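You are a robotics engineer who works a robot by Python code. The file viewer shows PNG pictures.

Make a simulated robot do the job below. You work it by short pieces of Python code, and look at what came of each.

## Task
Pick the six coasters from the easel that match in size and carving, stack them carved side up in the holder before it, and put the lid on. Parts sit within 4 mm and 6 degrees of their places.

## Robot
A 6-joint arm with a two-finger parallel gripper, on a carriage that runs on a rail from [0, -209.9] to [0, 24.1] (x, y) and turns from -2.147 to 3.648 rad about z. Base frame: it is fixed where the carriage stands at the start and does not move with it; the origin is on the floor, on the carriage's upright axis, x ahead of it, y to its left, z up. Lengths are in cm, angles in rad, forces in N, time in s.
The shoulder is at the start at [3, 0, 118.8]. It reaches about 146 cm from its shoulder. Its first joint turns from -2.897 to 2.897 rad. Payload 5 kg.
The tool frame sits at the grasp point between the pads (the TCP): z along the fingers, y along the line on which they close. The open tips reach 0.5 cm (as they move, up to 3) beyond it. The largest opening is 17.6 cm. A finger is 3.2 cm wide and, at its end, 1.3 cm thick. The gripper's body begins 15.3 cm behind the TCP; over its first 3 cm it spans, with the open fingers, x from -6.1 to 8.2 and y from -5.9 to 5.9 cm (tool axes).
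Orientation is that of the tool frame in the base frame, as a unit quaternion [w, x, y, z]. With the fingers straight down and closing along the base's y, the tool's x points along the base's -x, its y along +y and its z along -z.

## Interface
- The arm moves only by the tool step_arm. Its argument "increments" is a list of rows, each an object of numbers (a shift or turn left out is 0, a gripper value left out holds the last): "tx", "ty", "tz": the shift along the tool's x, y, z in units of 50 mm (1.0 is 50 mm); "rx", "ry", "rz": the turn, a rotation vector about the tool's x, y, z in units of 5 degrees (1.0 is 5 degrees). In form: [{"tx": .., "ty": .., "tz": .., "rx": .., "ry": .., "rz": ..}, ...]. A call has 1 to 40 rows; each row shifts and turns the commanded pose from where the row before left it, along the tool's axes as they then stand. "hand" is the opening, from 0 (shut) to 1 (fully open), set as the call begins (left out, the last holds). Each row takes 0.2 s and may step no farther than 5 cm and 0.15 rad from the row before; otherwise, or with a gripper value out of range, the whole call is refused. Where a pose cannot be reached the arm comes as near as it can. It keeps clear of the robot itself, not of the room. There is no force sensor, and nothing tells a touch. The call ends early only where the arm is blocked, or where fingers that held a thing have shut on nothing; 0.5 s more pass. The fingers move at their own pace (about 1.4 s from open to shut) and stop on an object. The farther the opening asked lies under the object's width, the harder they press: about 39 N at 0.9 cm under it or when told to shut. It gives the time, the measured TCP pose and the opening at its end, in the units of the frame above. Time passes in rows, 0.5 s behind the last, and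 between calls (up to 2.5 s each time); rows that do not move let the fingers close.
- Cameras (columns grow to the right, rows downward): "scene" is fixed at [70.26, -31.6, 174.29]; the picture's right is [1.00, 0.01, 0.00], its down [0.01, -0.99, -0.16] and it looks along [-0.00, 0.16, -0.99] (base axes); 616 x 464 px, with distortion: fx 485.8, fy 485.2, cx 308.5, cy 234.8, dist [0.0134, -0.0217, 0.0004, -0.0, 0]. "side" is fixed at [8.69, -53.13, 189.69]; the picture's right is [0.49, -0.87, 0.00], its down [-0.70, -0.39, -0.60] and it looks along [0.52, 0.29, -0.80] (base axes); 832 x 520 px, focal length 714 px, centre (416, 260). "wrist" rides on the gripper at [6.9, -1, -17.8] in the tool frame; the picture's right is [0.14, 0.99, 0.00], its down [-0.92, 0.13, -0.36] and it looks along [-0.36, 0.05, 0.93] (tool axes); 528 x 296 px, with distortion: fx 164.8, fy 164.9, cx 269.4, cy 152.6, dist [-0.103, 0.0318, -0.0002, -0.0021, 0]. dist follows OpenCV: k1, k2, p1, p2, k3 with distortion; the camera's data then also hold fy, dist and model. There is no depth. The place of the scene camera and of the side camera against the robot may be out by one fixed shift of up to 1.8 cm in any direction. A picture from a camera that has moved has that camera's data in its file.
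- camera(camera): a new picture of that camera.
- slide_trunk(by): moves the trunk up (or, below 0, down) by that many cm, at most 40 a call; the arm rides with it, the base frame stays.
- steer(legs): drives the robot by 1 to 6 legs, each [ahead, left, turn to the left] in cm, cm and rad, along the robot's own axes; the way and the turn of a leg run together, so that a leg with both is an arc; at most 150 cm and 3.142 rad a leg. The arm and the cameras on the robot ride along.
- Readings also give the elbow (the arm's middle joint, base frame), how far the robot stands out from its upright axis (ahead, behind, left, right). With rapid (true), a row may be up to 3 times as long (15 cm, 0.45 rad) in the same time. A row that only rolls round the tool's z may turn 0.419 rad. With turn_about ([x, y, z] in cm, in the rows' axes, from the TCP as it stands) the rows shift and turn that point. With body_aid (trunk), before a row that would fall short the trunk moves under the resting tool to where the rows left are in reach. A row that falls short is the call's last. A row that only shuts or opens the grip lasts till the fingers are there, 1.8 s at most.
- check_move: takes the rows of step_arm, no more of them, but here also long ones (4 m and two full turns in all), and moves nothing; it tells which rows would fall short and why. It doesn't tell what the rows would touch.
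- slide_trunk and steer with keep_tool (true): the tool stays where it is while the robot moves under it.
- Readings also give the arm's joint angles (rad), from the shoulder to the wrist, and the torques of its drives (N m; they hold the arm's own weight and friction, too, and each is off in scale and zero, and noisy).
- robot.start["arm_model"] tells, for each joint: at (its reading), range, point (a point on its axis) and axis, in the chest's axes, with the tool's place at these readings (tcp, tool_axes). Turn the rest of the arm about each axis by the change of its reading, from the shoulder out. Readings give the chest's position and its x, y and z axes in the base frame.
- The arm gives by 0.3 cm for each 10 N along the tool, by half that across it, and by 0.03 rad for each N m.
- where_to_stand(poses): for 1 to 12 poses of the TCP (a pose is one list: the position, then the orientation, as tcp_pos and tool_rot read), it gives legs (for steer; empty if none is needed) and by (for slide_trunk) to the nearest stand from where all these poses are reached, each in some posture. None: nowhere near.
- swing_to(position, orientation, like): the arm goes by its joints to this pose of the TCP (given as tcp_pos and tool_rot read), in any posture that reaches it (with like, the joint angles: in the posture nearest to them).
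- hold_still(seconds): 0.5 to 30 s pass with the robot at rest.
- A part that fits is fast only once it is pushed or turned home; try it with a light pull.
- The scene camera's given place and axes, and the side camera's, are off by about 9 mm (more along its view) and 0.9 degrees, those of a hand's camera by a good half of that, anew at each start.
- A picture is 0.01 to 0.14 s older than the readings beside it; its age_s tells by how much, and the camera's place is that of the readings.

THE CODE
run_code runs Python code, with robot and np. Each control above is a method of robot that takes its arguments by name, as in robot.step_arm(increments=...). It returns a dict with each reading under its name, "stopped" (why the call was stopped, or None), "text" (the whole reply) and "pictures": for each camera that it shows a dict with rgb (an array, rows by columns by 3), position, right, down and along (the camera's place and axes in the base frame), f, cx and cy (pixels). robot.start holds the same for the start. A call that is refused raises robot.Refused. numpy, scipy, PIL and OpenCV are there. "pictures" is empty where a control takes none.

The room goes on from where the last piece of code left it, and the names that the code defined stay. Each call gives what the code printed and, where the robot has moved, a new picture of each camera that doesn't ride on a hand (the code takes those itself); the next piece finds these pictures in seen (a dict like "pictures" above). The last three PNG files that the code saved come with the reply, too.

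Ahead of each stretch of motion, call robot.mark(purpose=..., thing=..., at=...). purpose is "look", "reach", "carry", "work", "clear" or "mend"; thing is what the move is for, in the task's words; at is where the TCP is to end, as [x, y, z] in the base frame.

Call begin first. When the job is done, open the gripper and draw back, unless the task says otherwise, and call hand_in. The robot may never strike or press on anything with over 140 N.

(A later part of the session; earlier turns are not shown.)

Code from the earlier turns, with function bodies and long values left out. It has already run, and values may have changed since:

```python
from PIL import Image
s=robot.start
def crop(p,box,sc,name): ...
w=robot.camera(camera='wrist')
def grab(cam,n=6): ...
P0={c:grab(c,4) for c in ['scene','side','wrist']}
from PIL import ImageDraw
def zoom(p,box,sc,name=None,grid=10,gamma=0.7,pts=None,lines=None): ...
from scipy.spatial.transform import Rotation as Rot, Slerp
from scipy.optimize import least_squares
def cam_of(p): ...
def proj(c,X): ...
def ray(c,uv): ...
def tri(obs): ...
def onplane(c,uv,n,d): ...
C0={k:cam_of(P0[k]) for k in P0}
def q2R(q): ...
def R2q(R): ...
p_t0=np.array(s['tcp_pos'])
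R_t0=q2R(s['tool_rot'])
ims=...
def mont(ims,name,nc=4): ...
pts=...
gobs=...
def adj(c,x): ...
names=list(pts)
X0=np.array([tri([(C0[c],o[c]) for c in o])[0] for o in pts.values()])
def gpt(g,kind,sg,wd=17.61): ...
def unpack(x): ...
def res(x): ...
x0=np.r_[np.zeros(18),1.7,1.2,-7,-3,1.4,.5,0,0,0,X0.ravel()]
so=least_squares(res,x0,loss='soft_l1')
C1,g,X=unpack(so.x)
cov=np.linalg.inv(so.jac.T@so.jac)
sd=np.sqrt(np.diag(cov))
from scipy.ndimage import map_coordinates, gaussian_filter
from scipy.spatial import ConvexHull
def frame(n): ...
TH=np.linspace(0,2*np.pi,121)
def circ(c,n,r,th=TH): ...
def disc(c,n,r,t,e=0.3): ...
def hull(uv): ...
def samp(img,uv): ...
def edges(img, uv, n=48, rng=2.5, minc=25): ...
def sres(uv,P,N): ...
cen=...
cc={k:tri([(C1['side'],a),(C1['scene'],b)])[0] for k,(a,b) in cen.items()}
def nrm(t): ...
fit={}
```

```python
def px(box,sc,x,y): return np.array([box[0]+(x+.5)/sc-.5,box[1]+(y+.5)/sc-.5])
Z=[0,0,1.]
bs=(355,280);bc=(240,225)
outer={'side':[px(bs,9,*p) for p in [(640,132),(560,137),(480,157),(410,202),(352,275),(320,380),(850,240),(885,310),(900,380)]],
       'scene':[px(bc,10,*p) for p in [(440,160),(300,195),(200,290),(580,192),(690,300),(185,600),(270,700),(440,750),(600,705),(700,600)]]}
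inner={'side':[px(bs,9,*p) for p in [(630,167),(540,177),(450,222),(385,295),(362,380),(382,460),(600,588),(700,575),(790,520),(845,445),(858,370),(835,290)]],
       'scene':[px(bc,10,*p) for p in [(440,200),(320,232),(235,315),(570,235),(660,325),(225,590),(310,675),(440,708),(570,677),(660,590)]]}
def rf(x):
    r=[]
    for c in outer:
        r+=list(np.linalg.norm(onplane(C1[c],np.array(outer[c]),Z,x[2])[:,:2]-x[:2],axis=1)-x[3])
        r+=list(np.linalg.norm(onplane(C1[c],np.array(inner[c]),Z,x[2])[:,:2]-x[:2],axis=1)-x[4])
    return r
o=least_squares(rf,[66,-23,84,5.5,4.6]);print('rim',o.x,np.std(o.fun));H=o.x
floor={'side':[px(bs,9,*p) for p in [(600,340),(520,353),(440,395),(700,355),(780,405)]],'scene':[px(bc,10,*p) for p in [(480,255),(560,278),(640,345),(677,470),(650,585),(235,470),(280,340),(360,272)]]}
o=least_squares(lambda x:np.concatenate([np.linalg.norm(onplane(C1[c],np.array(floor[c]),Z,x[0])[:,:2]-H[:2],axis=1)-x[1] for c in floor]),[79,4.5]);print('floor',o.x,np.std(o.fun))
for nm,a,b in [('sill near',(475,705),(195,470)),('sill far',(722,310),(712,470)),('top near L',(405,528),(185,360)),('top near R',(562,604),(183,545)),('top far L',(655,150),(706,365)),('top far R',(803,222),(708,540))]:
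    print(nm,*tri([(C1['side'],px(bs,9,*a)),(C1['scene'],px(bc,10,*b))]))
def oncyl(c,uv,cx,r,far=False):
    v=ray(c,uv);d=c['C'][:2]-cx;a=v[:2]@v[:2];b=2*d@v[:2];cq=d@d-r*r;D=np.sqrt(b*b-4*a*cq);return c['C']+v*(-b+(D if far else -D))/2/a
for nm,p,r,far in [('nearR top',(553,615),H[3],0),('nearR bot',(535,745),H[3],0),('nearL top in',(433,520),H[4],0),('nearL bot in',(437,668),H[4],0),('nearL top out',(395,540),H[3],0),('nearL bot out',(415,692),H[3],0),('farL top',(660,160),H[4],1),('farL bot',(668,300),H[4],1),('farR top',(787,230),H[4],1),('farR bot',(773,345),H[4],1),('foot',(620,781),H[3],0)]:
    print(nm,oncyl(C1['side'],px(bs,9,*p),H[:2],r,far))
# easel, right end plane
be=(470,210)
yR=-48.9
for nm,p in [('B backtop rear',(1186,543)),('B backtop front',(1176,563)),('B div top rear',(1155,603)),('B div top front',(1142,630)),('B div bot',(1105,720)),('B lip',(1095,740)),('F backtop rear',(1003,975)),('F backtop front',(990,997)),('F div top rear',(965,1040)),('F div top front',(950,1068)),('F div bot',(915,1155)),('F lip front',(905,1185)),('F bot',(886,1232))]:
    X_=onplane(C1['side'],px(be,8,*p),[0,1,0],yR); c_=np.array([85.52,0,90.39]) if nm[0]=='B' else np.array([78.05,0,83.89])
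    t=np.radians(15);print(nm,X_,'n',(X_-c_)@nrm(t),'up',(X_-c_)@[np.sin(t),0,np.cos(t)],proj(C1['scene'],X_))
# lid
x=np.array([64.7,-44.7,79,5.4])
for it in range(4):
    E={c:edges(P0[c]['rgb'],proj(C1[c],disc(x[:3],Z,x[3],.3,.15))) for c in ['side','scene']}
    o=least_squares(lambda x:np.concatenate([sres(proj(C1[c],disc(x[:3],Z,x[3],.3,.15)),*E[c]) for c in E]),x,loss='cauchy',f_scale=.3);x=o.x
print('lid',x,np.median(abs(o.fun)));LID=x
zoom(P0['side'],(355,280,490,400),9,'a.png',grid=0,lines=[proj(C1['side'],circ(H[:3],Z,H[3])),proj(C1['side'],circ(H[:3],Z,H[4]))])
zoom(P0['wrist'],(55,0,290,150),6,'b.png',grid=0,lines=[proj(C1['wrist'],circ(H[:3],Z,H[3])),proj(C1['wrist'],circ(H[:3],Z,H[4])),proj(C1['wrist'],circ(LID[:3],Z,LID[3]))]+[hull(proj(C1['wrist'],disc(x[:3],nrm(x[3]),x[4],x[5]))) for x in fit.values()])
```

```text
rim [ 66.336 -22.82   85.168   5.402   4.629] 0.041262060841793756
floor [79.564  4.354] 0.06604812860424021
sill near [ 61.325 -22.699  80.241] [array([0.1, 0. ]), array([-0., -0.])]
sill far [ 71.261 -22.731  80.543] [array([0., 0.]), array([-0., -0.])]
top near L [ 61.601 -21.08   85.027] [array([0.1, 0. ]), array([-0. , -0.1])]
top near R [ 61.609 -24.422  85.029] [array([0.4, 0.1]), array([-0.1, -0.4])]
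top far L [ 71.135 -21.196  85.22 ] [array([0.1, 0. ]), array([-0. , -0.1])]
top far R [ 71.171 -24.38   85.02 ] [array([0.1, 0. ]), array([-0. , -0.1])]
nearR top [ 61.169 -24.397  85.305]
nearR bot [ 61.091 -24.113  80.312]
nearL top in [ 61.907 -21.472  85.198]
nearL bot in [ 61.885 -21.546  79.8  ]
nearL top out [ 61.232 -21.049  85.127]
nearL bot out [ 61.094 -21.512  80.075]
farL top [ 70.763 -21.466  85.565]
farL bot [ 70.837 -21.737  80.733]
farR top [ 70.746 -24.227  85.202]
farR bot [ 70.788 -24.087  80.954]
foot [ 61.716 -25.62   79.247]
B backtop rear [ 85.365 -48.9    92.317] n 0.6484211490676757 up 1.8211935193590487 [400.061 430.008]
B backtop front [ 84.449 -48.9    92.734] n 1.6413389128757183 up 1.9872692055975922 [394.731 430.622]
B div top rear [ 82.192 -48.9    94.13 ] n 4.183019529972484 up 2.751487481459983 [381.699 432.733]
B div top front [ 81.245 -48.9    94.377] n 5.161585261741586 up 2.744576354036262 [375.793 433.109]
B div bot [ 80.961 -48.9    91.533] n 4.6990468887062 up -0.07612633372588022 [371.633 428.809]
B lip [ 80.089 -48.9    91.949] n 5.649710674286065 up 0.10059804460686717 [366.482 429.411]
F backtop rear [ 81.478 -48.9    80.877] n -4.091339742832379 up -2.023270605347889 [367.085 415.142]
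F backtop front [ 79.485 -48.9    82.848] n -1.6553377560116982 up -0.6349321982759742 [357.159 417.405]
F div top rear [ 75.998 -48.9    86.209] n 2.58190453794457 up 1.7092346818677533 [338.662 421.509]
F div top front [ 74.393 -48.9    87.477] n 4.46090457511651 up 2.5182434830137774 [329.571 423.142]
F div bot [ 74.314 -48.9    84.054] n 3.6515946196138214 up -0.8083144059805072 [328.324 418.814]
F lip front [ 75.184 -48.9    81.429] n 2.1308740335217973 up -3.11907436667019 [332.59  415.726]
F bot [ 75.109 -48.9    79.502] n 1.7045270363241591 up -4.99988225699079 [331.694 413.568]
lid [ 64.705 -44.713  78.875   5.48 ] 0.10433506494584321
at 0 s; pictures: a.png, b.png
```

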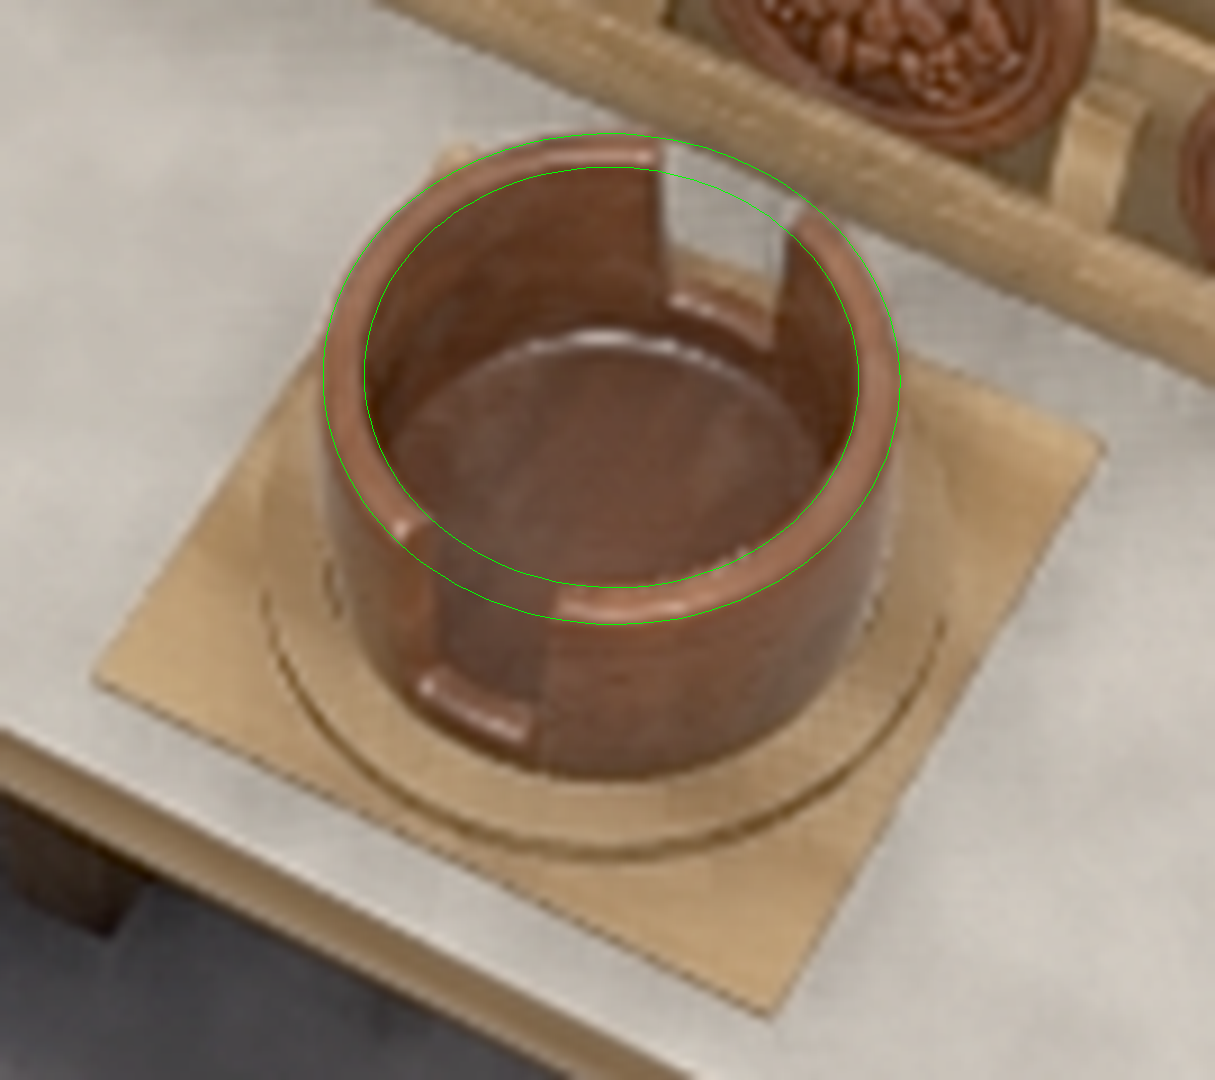

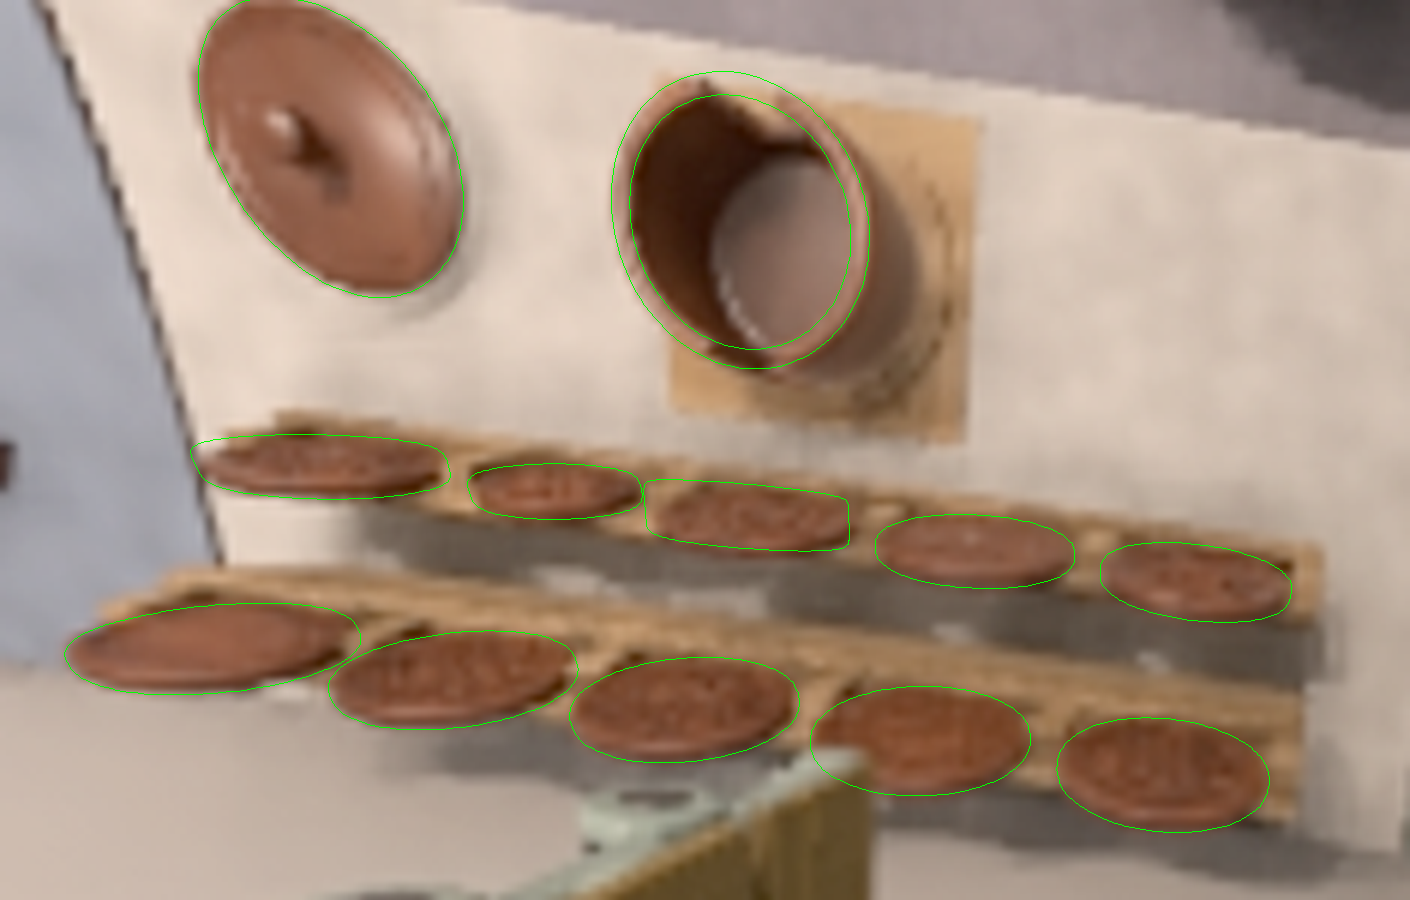

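```python
def ortho(p,c,org,ex,ey,xr,yr,sc,gamma=.7):
    a=np.arange(xr[0],xr[1],1/sc);b=np.arange(yr[1],yr[0],-1/sc)
    Xw=np.array(org)+a[None,:,None]*np.array(ex)+b[:,None,None]*np.array(ey)
    im=np.clip(samp(p['rgb'],proj(c,Xw)),0,255); im=Image.fromarray((255*(im/255)**gamma).astype(np.uint8))
    d=ImageDraw.Draw(im)
    for i in range(int(np.ceil(xr[0])),int(xr[1])+1):
        d.text(((i-xr[0])*sc+2,2),str(i),fill=(255,255,0))
        for j in range(int(np.ceil(yr[0])),int(yr[1])+1):
            x,y=(i-xr[0])*sc,(yr[1]-j)*sc; d.rectangle([x-1,y-1,x,y],fill=(0,255,255))
    for j in range(int(np.ceil(yr[0])),int(yr[1])+1): d.text((2,(yr[1]-j)*sc-5),str(j),fill=(255,255,0))
    return im
t15=np.radians(15);N15=nrm(t15);U15=np.array([np.sin(t15),0,np.cos(t15)])
cF=np.array([78.05,-38,83.89]);cB=np.array([85.52,-38,90.39])
mont([ortho(P0[c],C1[c],o_,[0,-1,0],U15,(-6,6),(-11,5),45) for o_ in (cF,cB) for c in ('side','scene')],'a.png',2)
for o_ in (cF,cB):
    for c in ('side','scene'):
        d=C1[c]['C']-o_;print(c,d@N15,d@U15)
mont([ortho(P0['side'],C1['side'],np.array([(85.52 if k[0]=='B' else 78.05),cc[k][1],(90.39 if k[0]=='B' else 83.89)])+.4*N15,[0,-1,0],U15,(-5,5),(-5,5),32) for k in cc],'b.png',5)
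```

```text
side 93.54096893586137 82.28655446043331
scene 29.98646900688063 84.76154639221565
side 99.07411106507433 74.07465832263853
scene 35.51961113609359 76.54965025442088
at 0 s; pictures: a.png, b.png
```

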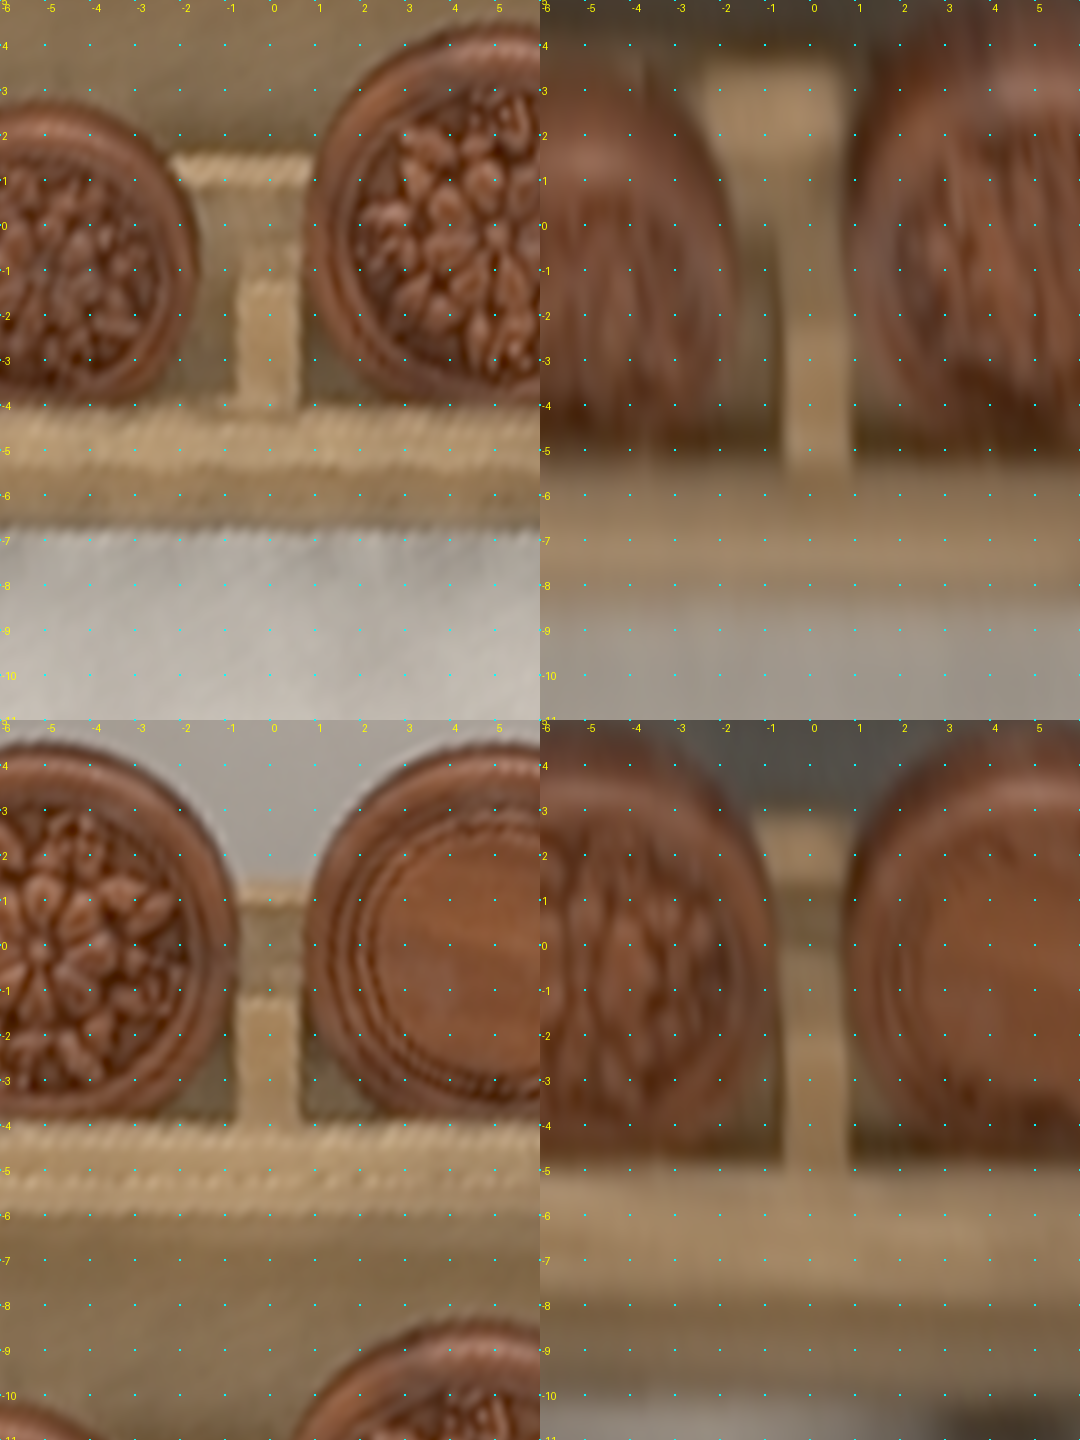

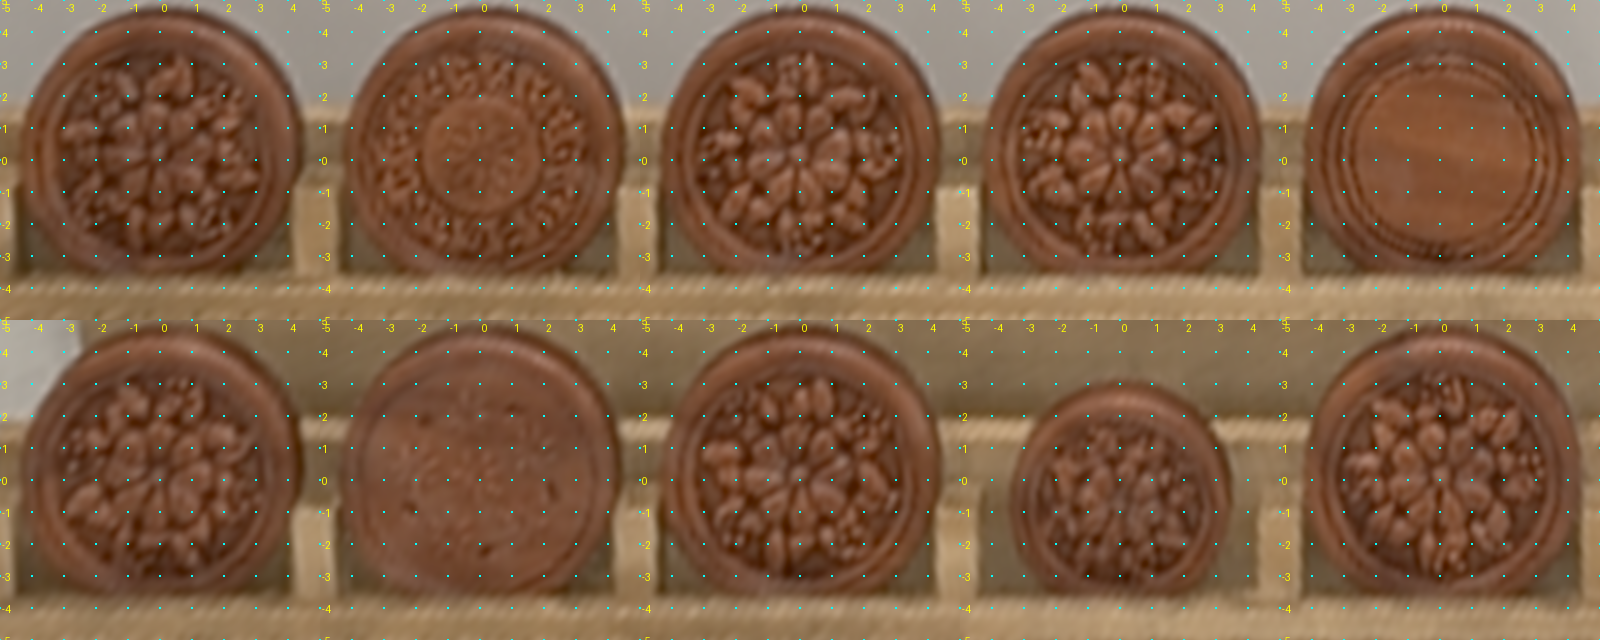

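```python
ST=dict(p=p_t0.copy(),R=np.diag([-1.,1,-1]),r=s)
ST['p']=np.array([82.40,2.63,112.73])
LOG=[]
def ease(t): t=np.clip(t,0,1); return t*t*(3-2*t)
def rint(Ra,Rb,t): return Ra@Rot.from_rotvec(t*Rot.from_matrix(Ra.T@Rb).as_rotvec()).as_matrix()
def bez(P,t):
    P=[np.array(p,float) for p in P]
    while len(P)>1: P=[a+(b-a)*t for a,b in zip(P[:-1],P[1:])]
    return P[0]
def timed(fn,v=4.0,w=0.135,v0=1.0,v1=0.6,acc=1.2,nmin=1):
    # fn(t)->(p,R), t in 0..1; returns poses, one per row, with a gentle start and end
    ts=np.linspace(0,1,601);Q=[fn(t) for t in ts]
    ds=np.array([max(np.linalg.norm(b[0]-a[0]),Rot.from_matrix(a[1].T@b[1]).magnitude()*v/w,1e-7) for a,b in zip(Q[:-1],Q[1:])])
    S=np.r_[0,np.cumsum(ds)];m=(S[1:]+S[:-1])/2
    sp=np.minimum(v,np.minimum(np.sqrt(v0**2+2*acc*m),np.sqrt(v1**2+2*acc*.5*(S[-1]-m))))
    T=np.r_[0,np.cumsum(ds/sp)];n=max(nmin,int(np.ceil(T[-1])))
    return [fn(t) for t in np.interp(np.linspace(0,T[-1],n+1)[1:],T,ts)]
def rows_of(poses,p=None,R=None):
    p=ST['p'] if p is None else p;R=ST['R'] if R is None else R;out=[]
    for q,Q in poses:
        t=R.T@(q-p)/5;r=np.degrees(Rot.from_matrix(R.T@Q).as_rotvec())/5
        out.append({k:float(round(x,6)) for k,x in zip(['tx','ty','tz','rx','ry','rz'],np.r_[t,r])});p,R=q,Q
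    return out
def go(poses,width=None):
    kw={} if width is None else dict(hand=float(width/17.6))
    r=robot.step_arm(increments=rows_of(poses),**kw)
    ST['p'],ST['R']=poses[-1][0].copy(),poses[-1][1].copy();ST['r']=r
    pm,Rm=np.array(r['tcp_pos']),q2R(r['tool_rot'])
    print('rows',len(poses),'stopped',r['stopped'],'t',r['t'],'tcp',pm,'err',pm-ST['p'],'rot err',Rot.from_matrix(Rm@ST['R'].T).as_rotvec(),'width',r['width'],'\n q',r['joint angles'],'tq',r['joint torques'],'chest',r['chest position'])
    if r['stopped']: print(r['text'])
    LOG.append((ST['p'].copy(),ST['R'].copy(),{k:v for k,v in r.items() if k!='pictures'}))
    return r
def Rz(a): return Rot.from_euler('z',a,degrees=True).as_matrix()
def Ry(a): return Rot.from_euler('y',a,degrees=True).as_matrix()
def Rx(a): return Rot.from_euler('x',a,degrees=True).as_matrix()
RD=np.diag([-1.,1,-1])
def Rpick(tau): return Ry(tau)@Rz(-90)@RD
def Rplace(phi): return Rx(-(90-phi))@RD
print(Rpick(8),Rplace(40))
footF=np.array([76.91,-2.55,79.64]);tau=8
Rp=Rpick(tau);pre=footF-Rp[:,2]*14.5
pa,Ra=ST['p'].copy(),ST['R'].copy()
fn=lambda t:(bez([pa,pa+[-4,-2,-3],pre-Rp[:,2]*5+[-.5,0,0],pre],t),Ry(tau*ease((t-.3)/.7))@Rz(-90*np.clip((t-.08)/.92,0,1))@RD)
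path=timed(fn);print(len(path),pre)
print(robot.check_move(increments=rows_of(path))['text'])
for p,R in path: print(p, max((p+R@np.array([a,b,c]))[0] for a in(-6.1,8.2) for b in(-5.9,5.9) for c in(-15.3,-26.3)).round(1))
for phi in (52,22):
    Rq=Rplace(phi);pq=np.array([66.3,-18,88])
    print(robot.check_move(increments=rows_of([(pq,Rq)]))['text'])
for c in ('scene','side'):
    print(c,[proj(C1[c],p_t0+R_t0@np.array([a,b,-15.3])) for a in (-6.1,6.1) for b in (-5.9,5.9)])
zoom(P0['scene'],(360,0,500,140),7,'a.png')
```

```text
[[-0.     0.99  -0.139]
 [ 1.     0.     0.   ]
 [ 0.    -0.139 -0.99 ]] [[-1.     0.     0.   ]
 [ 0.     0.643 -0.766]
 [ 0.    -0.766 -0.643]]
16 [78.928 -2.55  93.999]
every row is in reach
[ 81.491   2.105 111.821] 87.6
[ 81.019   1.762 111.114] 87.7
[ 80.468   1.27  109.976] 87.7
[ 80.007   0.742 108.608] 87.8
[ 79.654   0.216 107.106] 87.9
[ 79.396  -0.294 105.508] 88.1
[ 79.216  -0.778 103.855] 88.5
[ 79.099  -1.224 102.181] 88.9
[ 79.03   -1.623 100.517] 89.2
[78.995 -1.964 98.893] 89.4
[78.979 -2.225 97.427] 89.5
[78.971 -2.391 96.254] 89.4
[78.961 -2.486 95.353] 89.1
[78.949 -2.531 94.697] 88.9
[78.937 -2.547 94.255] 88.6
[78.928 -2.55  93.999] 88.4
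every row is in reach
every row is in reach
scene [array([481.555,  38.749]), array([474.855, -64.11 ]), array([360.885,  39.132]), array([358.907, -63.877])]
side [array([381.502,  -6.465]), array([313.368, -28.777]), array([336.003,  38.584]), array([264.999,  13.33 ])]
at 0 s; pictures: scene, side, a.png
```

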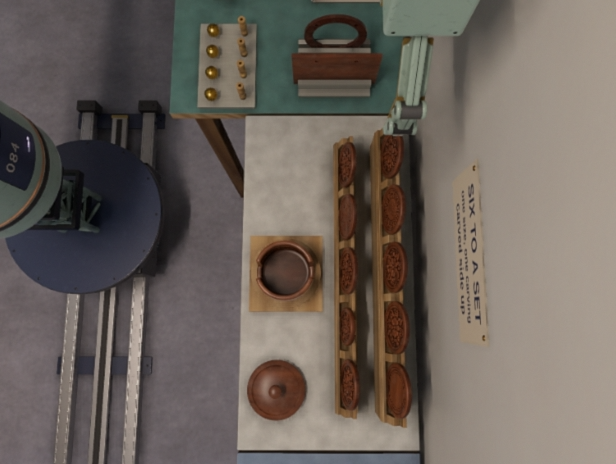

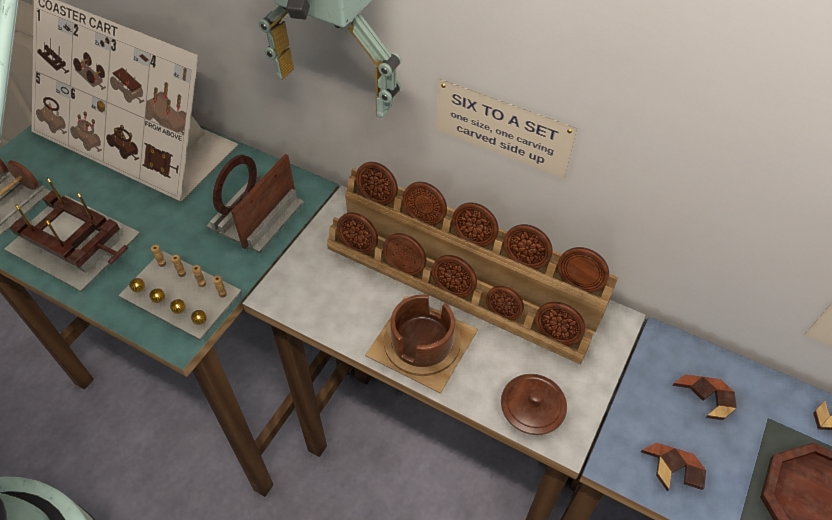

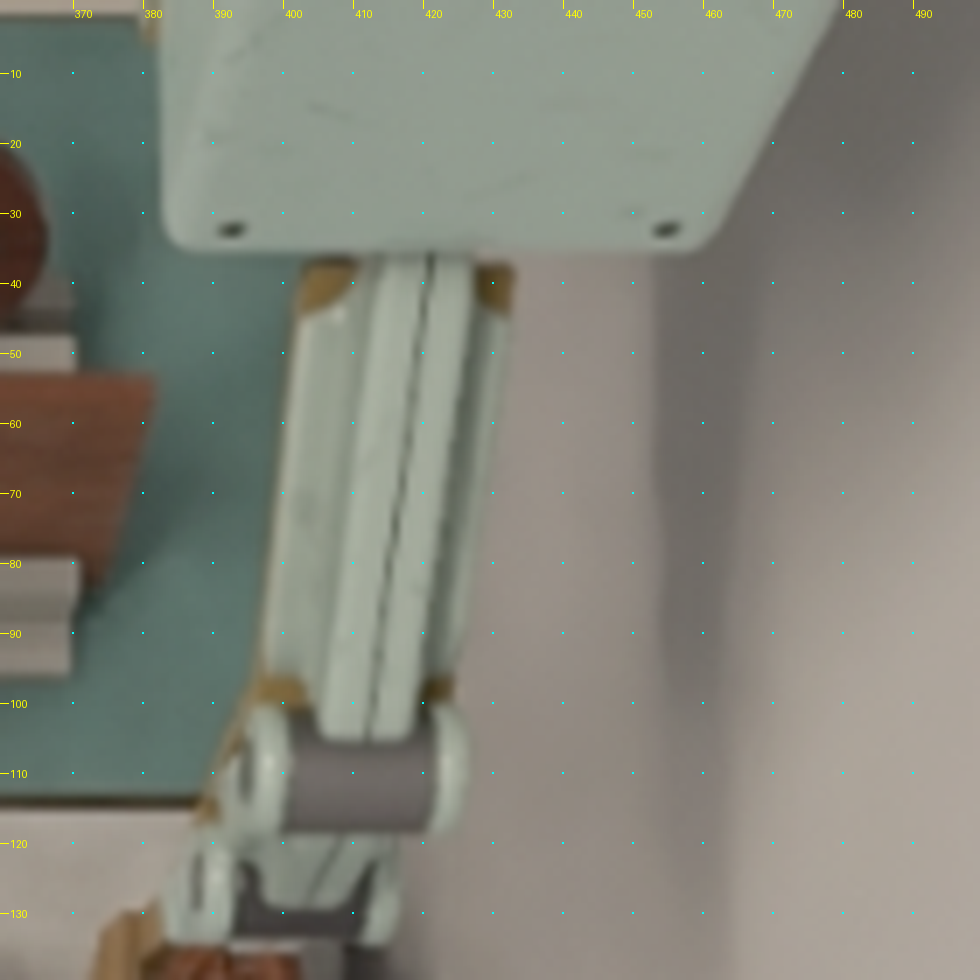

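```python
robot.mark(purpose='reach',thing='first matching coaster (front row, left)',at=list(map(float,footF-Rp[:,2]*10.25)))
r=go(path,3.6)
SH=[]
def snap():
    P={c:grab(c,8 if c=='wrist' else 2) for c in ['scene','side','wrist']}
    P['p'],P['R']=ST['p'].copy(),ST['R'].copy();r=ST['r'];P['pm'],P['Rm'],P['w']=np.array(r['tcp_pos']),q2R(r['tool_rot']),r['width']
    SH.append(P);cw=cam_of(P['wrist'])
    print('snap',len(SH)-1,'cam in cmd tool',(cw['C']-P['p'])@P['R'],'in meas',(cw['C']-P['pm'])@P['Rm'])
    return P
P=snap()
zoom(P['wrist'],(0,0,528,296),3,'a.png',grid=0)
zoom(P['side'],(270,80,420,260),7,'b.png')
zoom(P['scene'],(300,50,430,200),8,'c.png')
```

```text
rows 16 stopped None t 3.7 tcp [78.81 -2.57 94.01] err [-0.118 -0.02   0.011] rot err [-0.003  0.002  0.003] width 3.54 
 q [0.031, 0.778, 0.0, 1.719, -0.009, 0.785, 1.545] tq [-4.1, -67.35, 1.01, -15.75, 0.71, 0.64, 0.1] chest [0.07, 0.0, 118.88]
snap 0 cam in cmd tool [  6.83   -0.928 -17.684] in meas [  6.799  -0.827 -17.708]
at 4 s; pictures: scene, side, a.png, b.png, c.png
```

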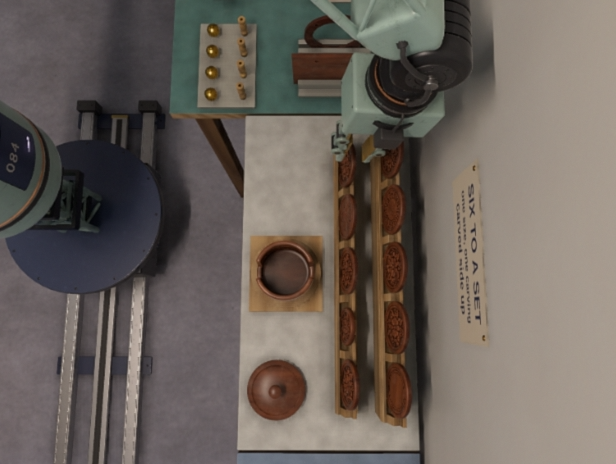

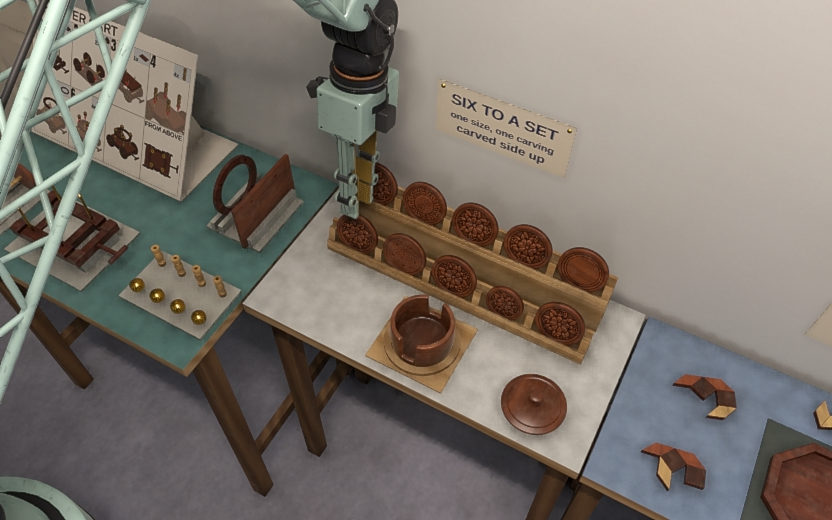

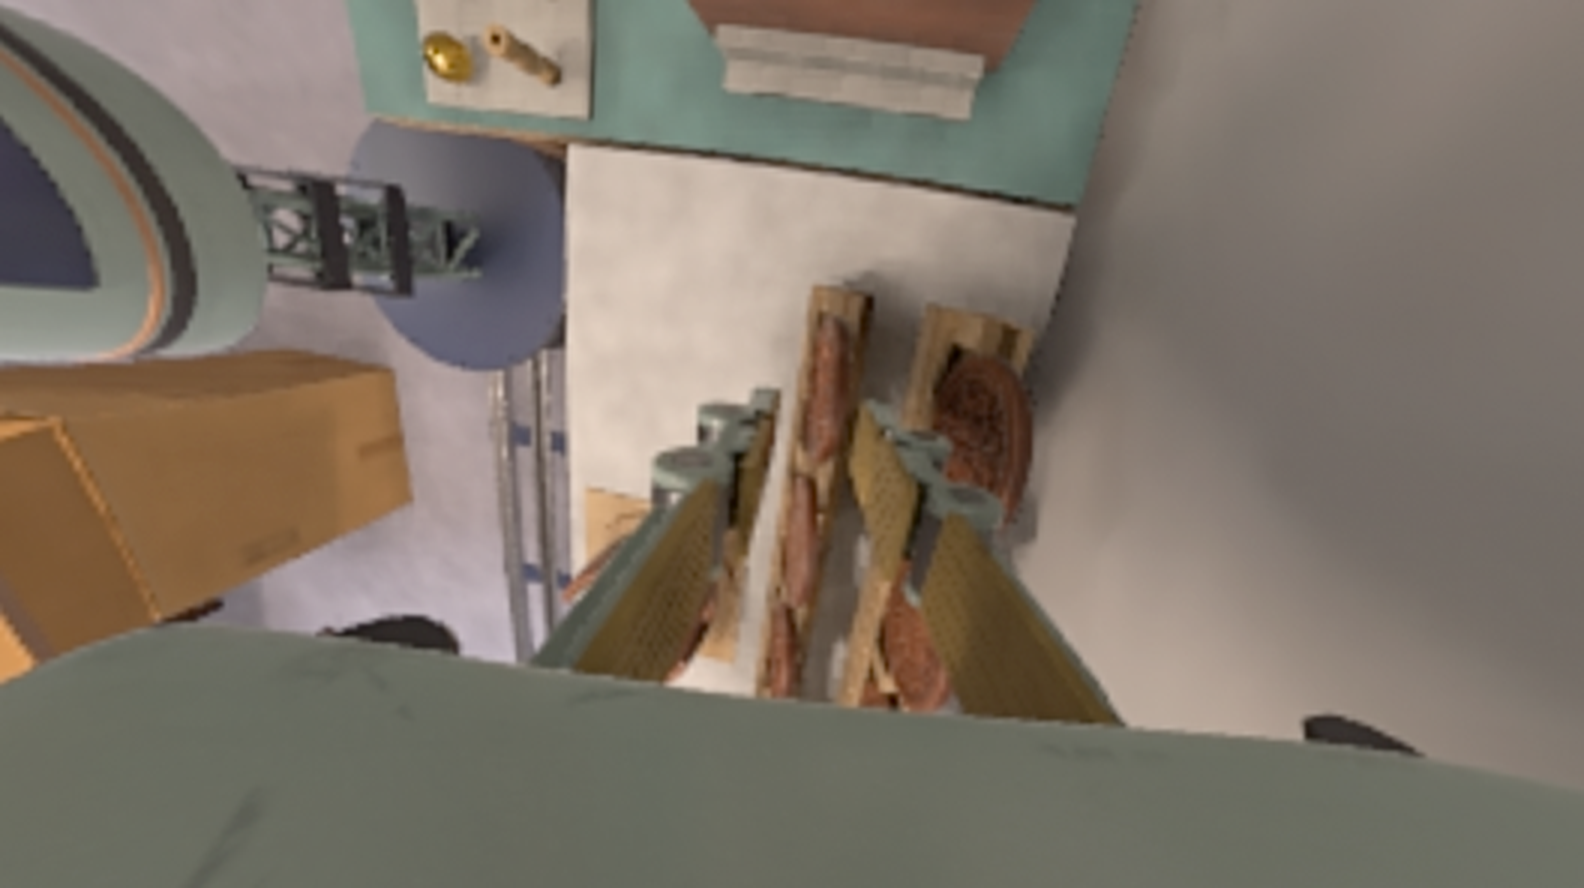

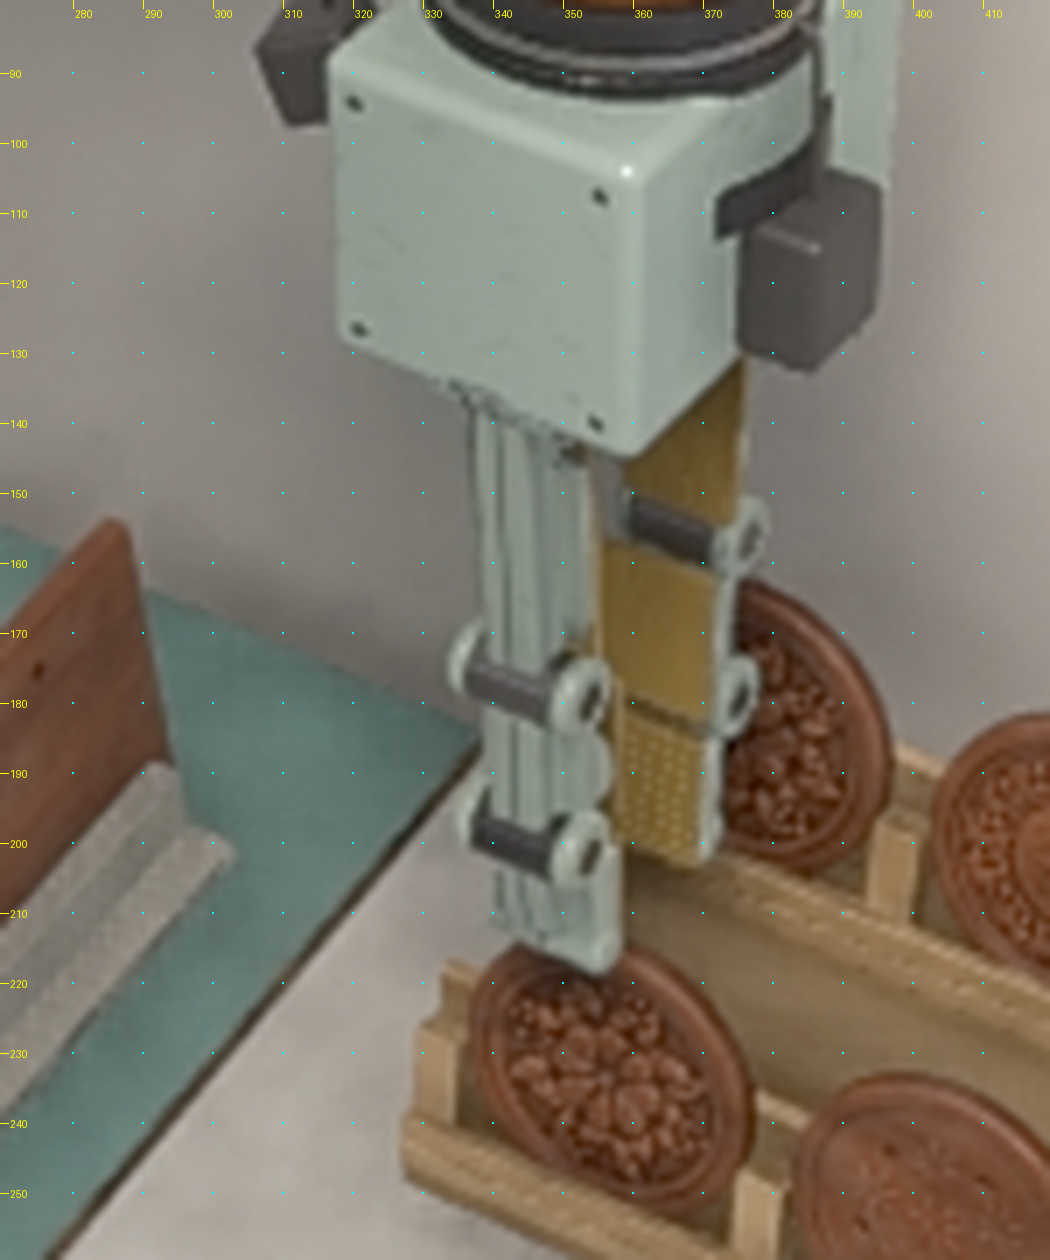

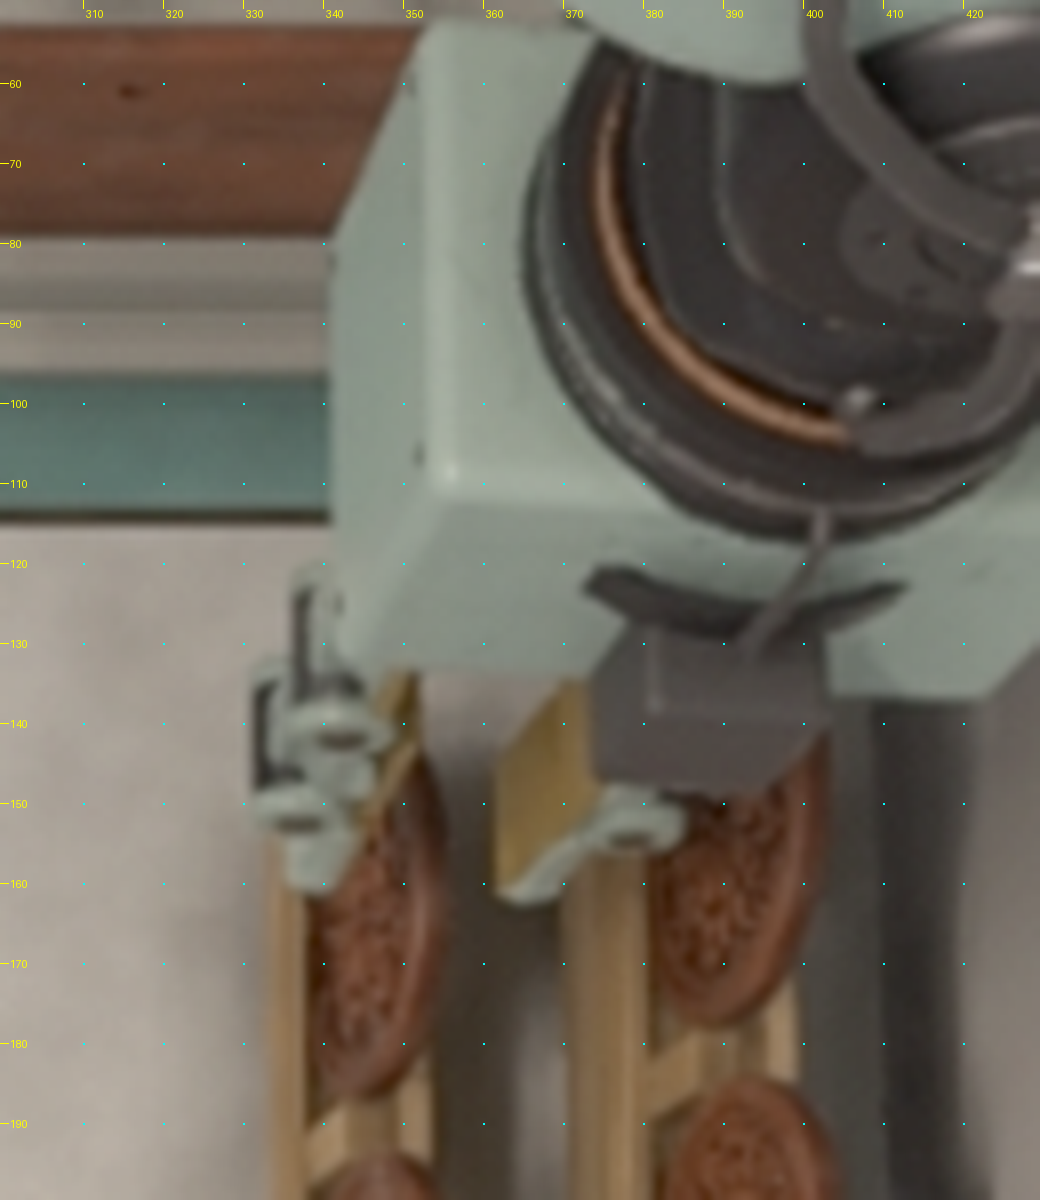

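```python
zoom(P['wrist'],(115,0,235,70),10,'a.png')
zoom(P['wrist'],(180,55,370,240),7,'b.png')
zoom(P['scene'],(330,0,500,170),6,'c.png',gamma=.5)
```

```text
at 4 s; pictures: a.png, b.png, c.png
```

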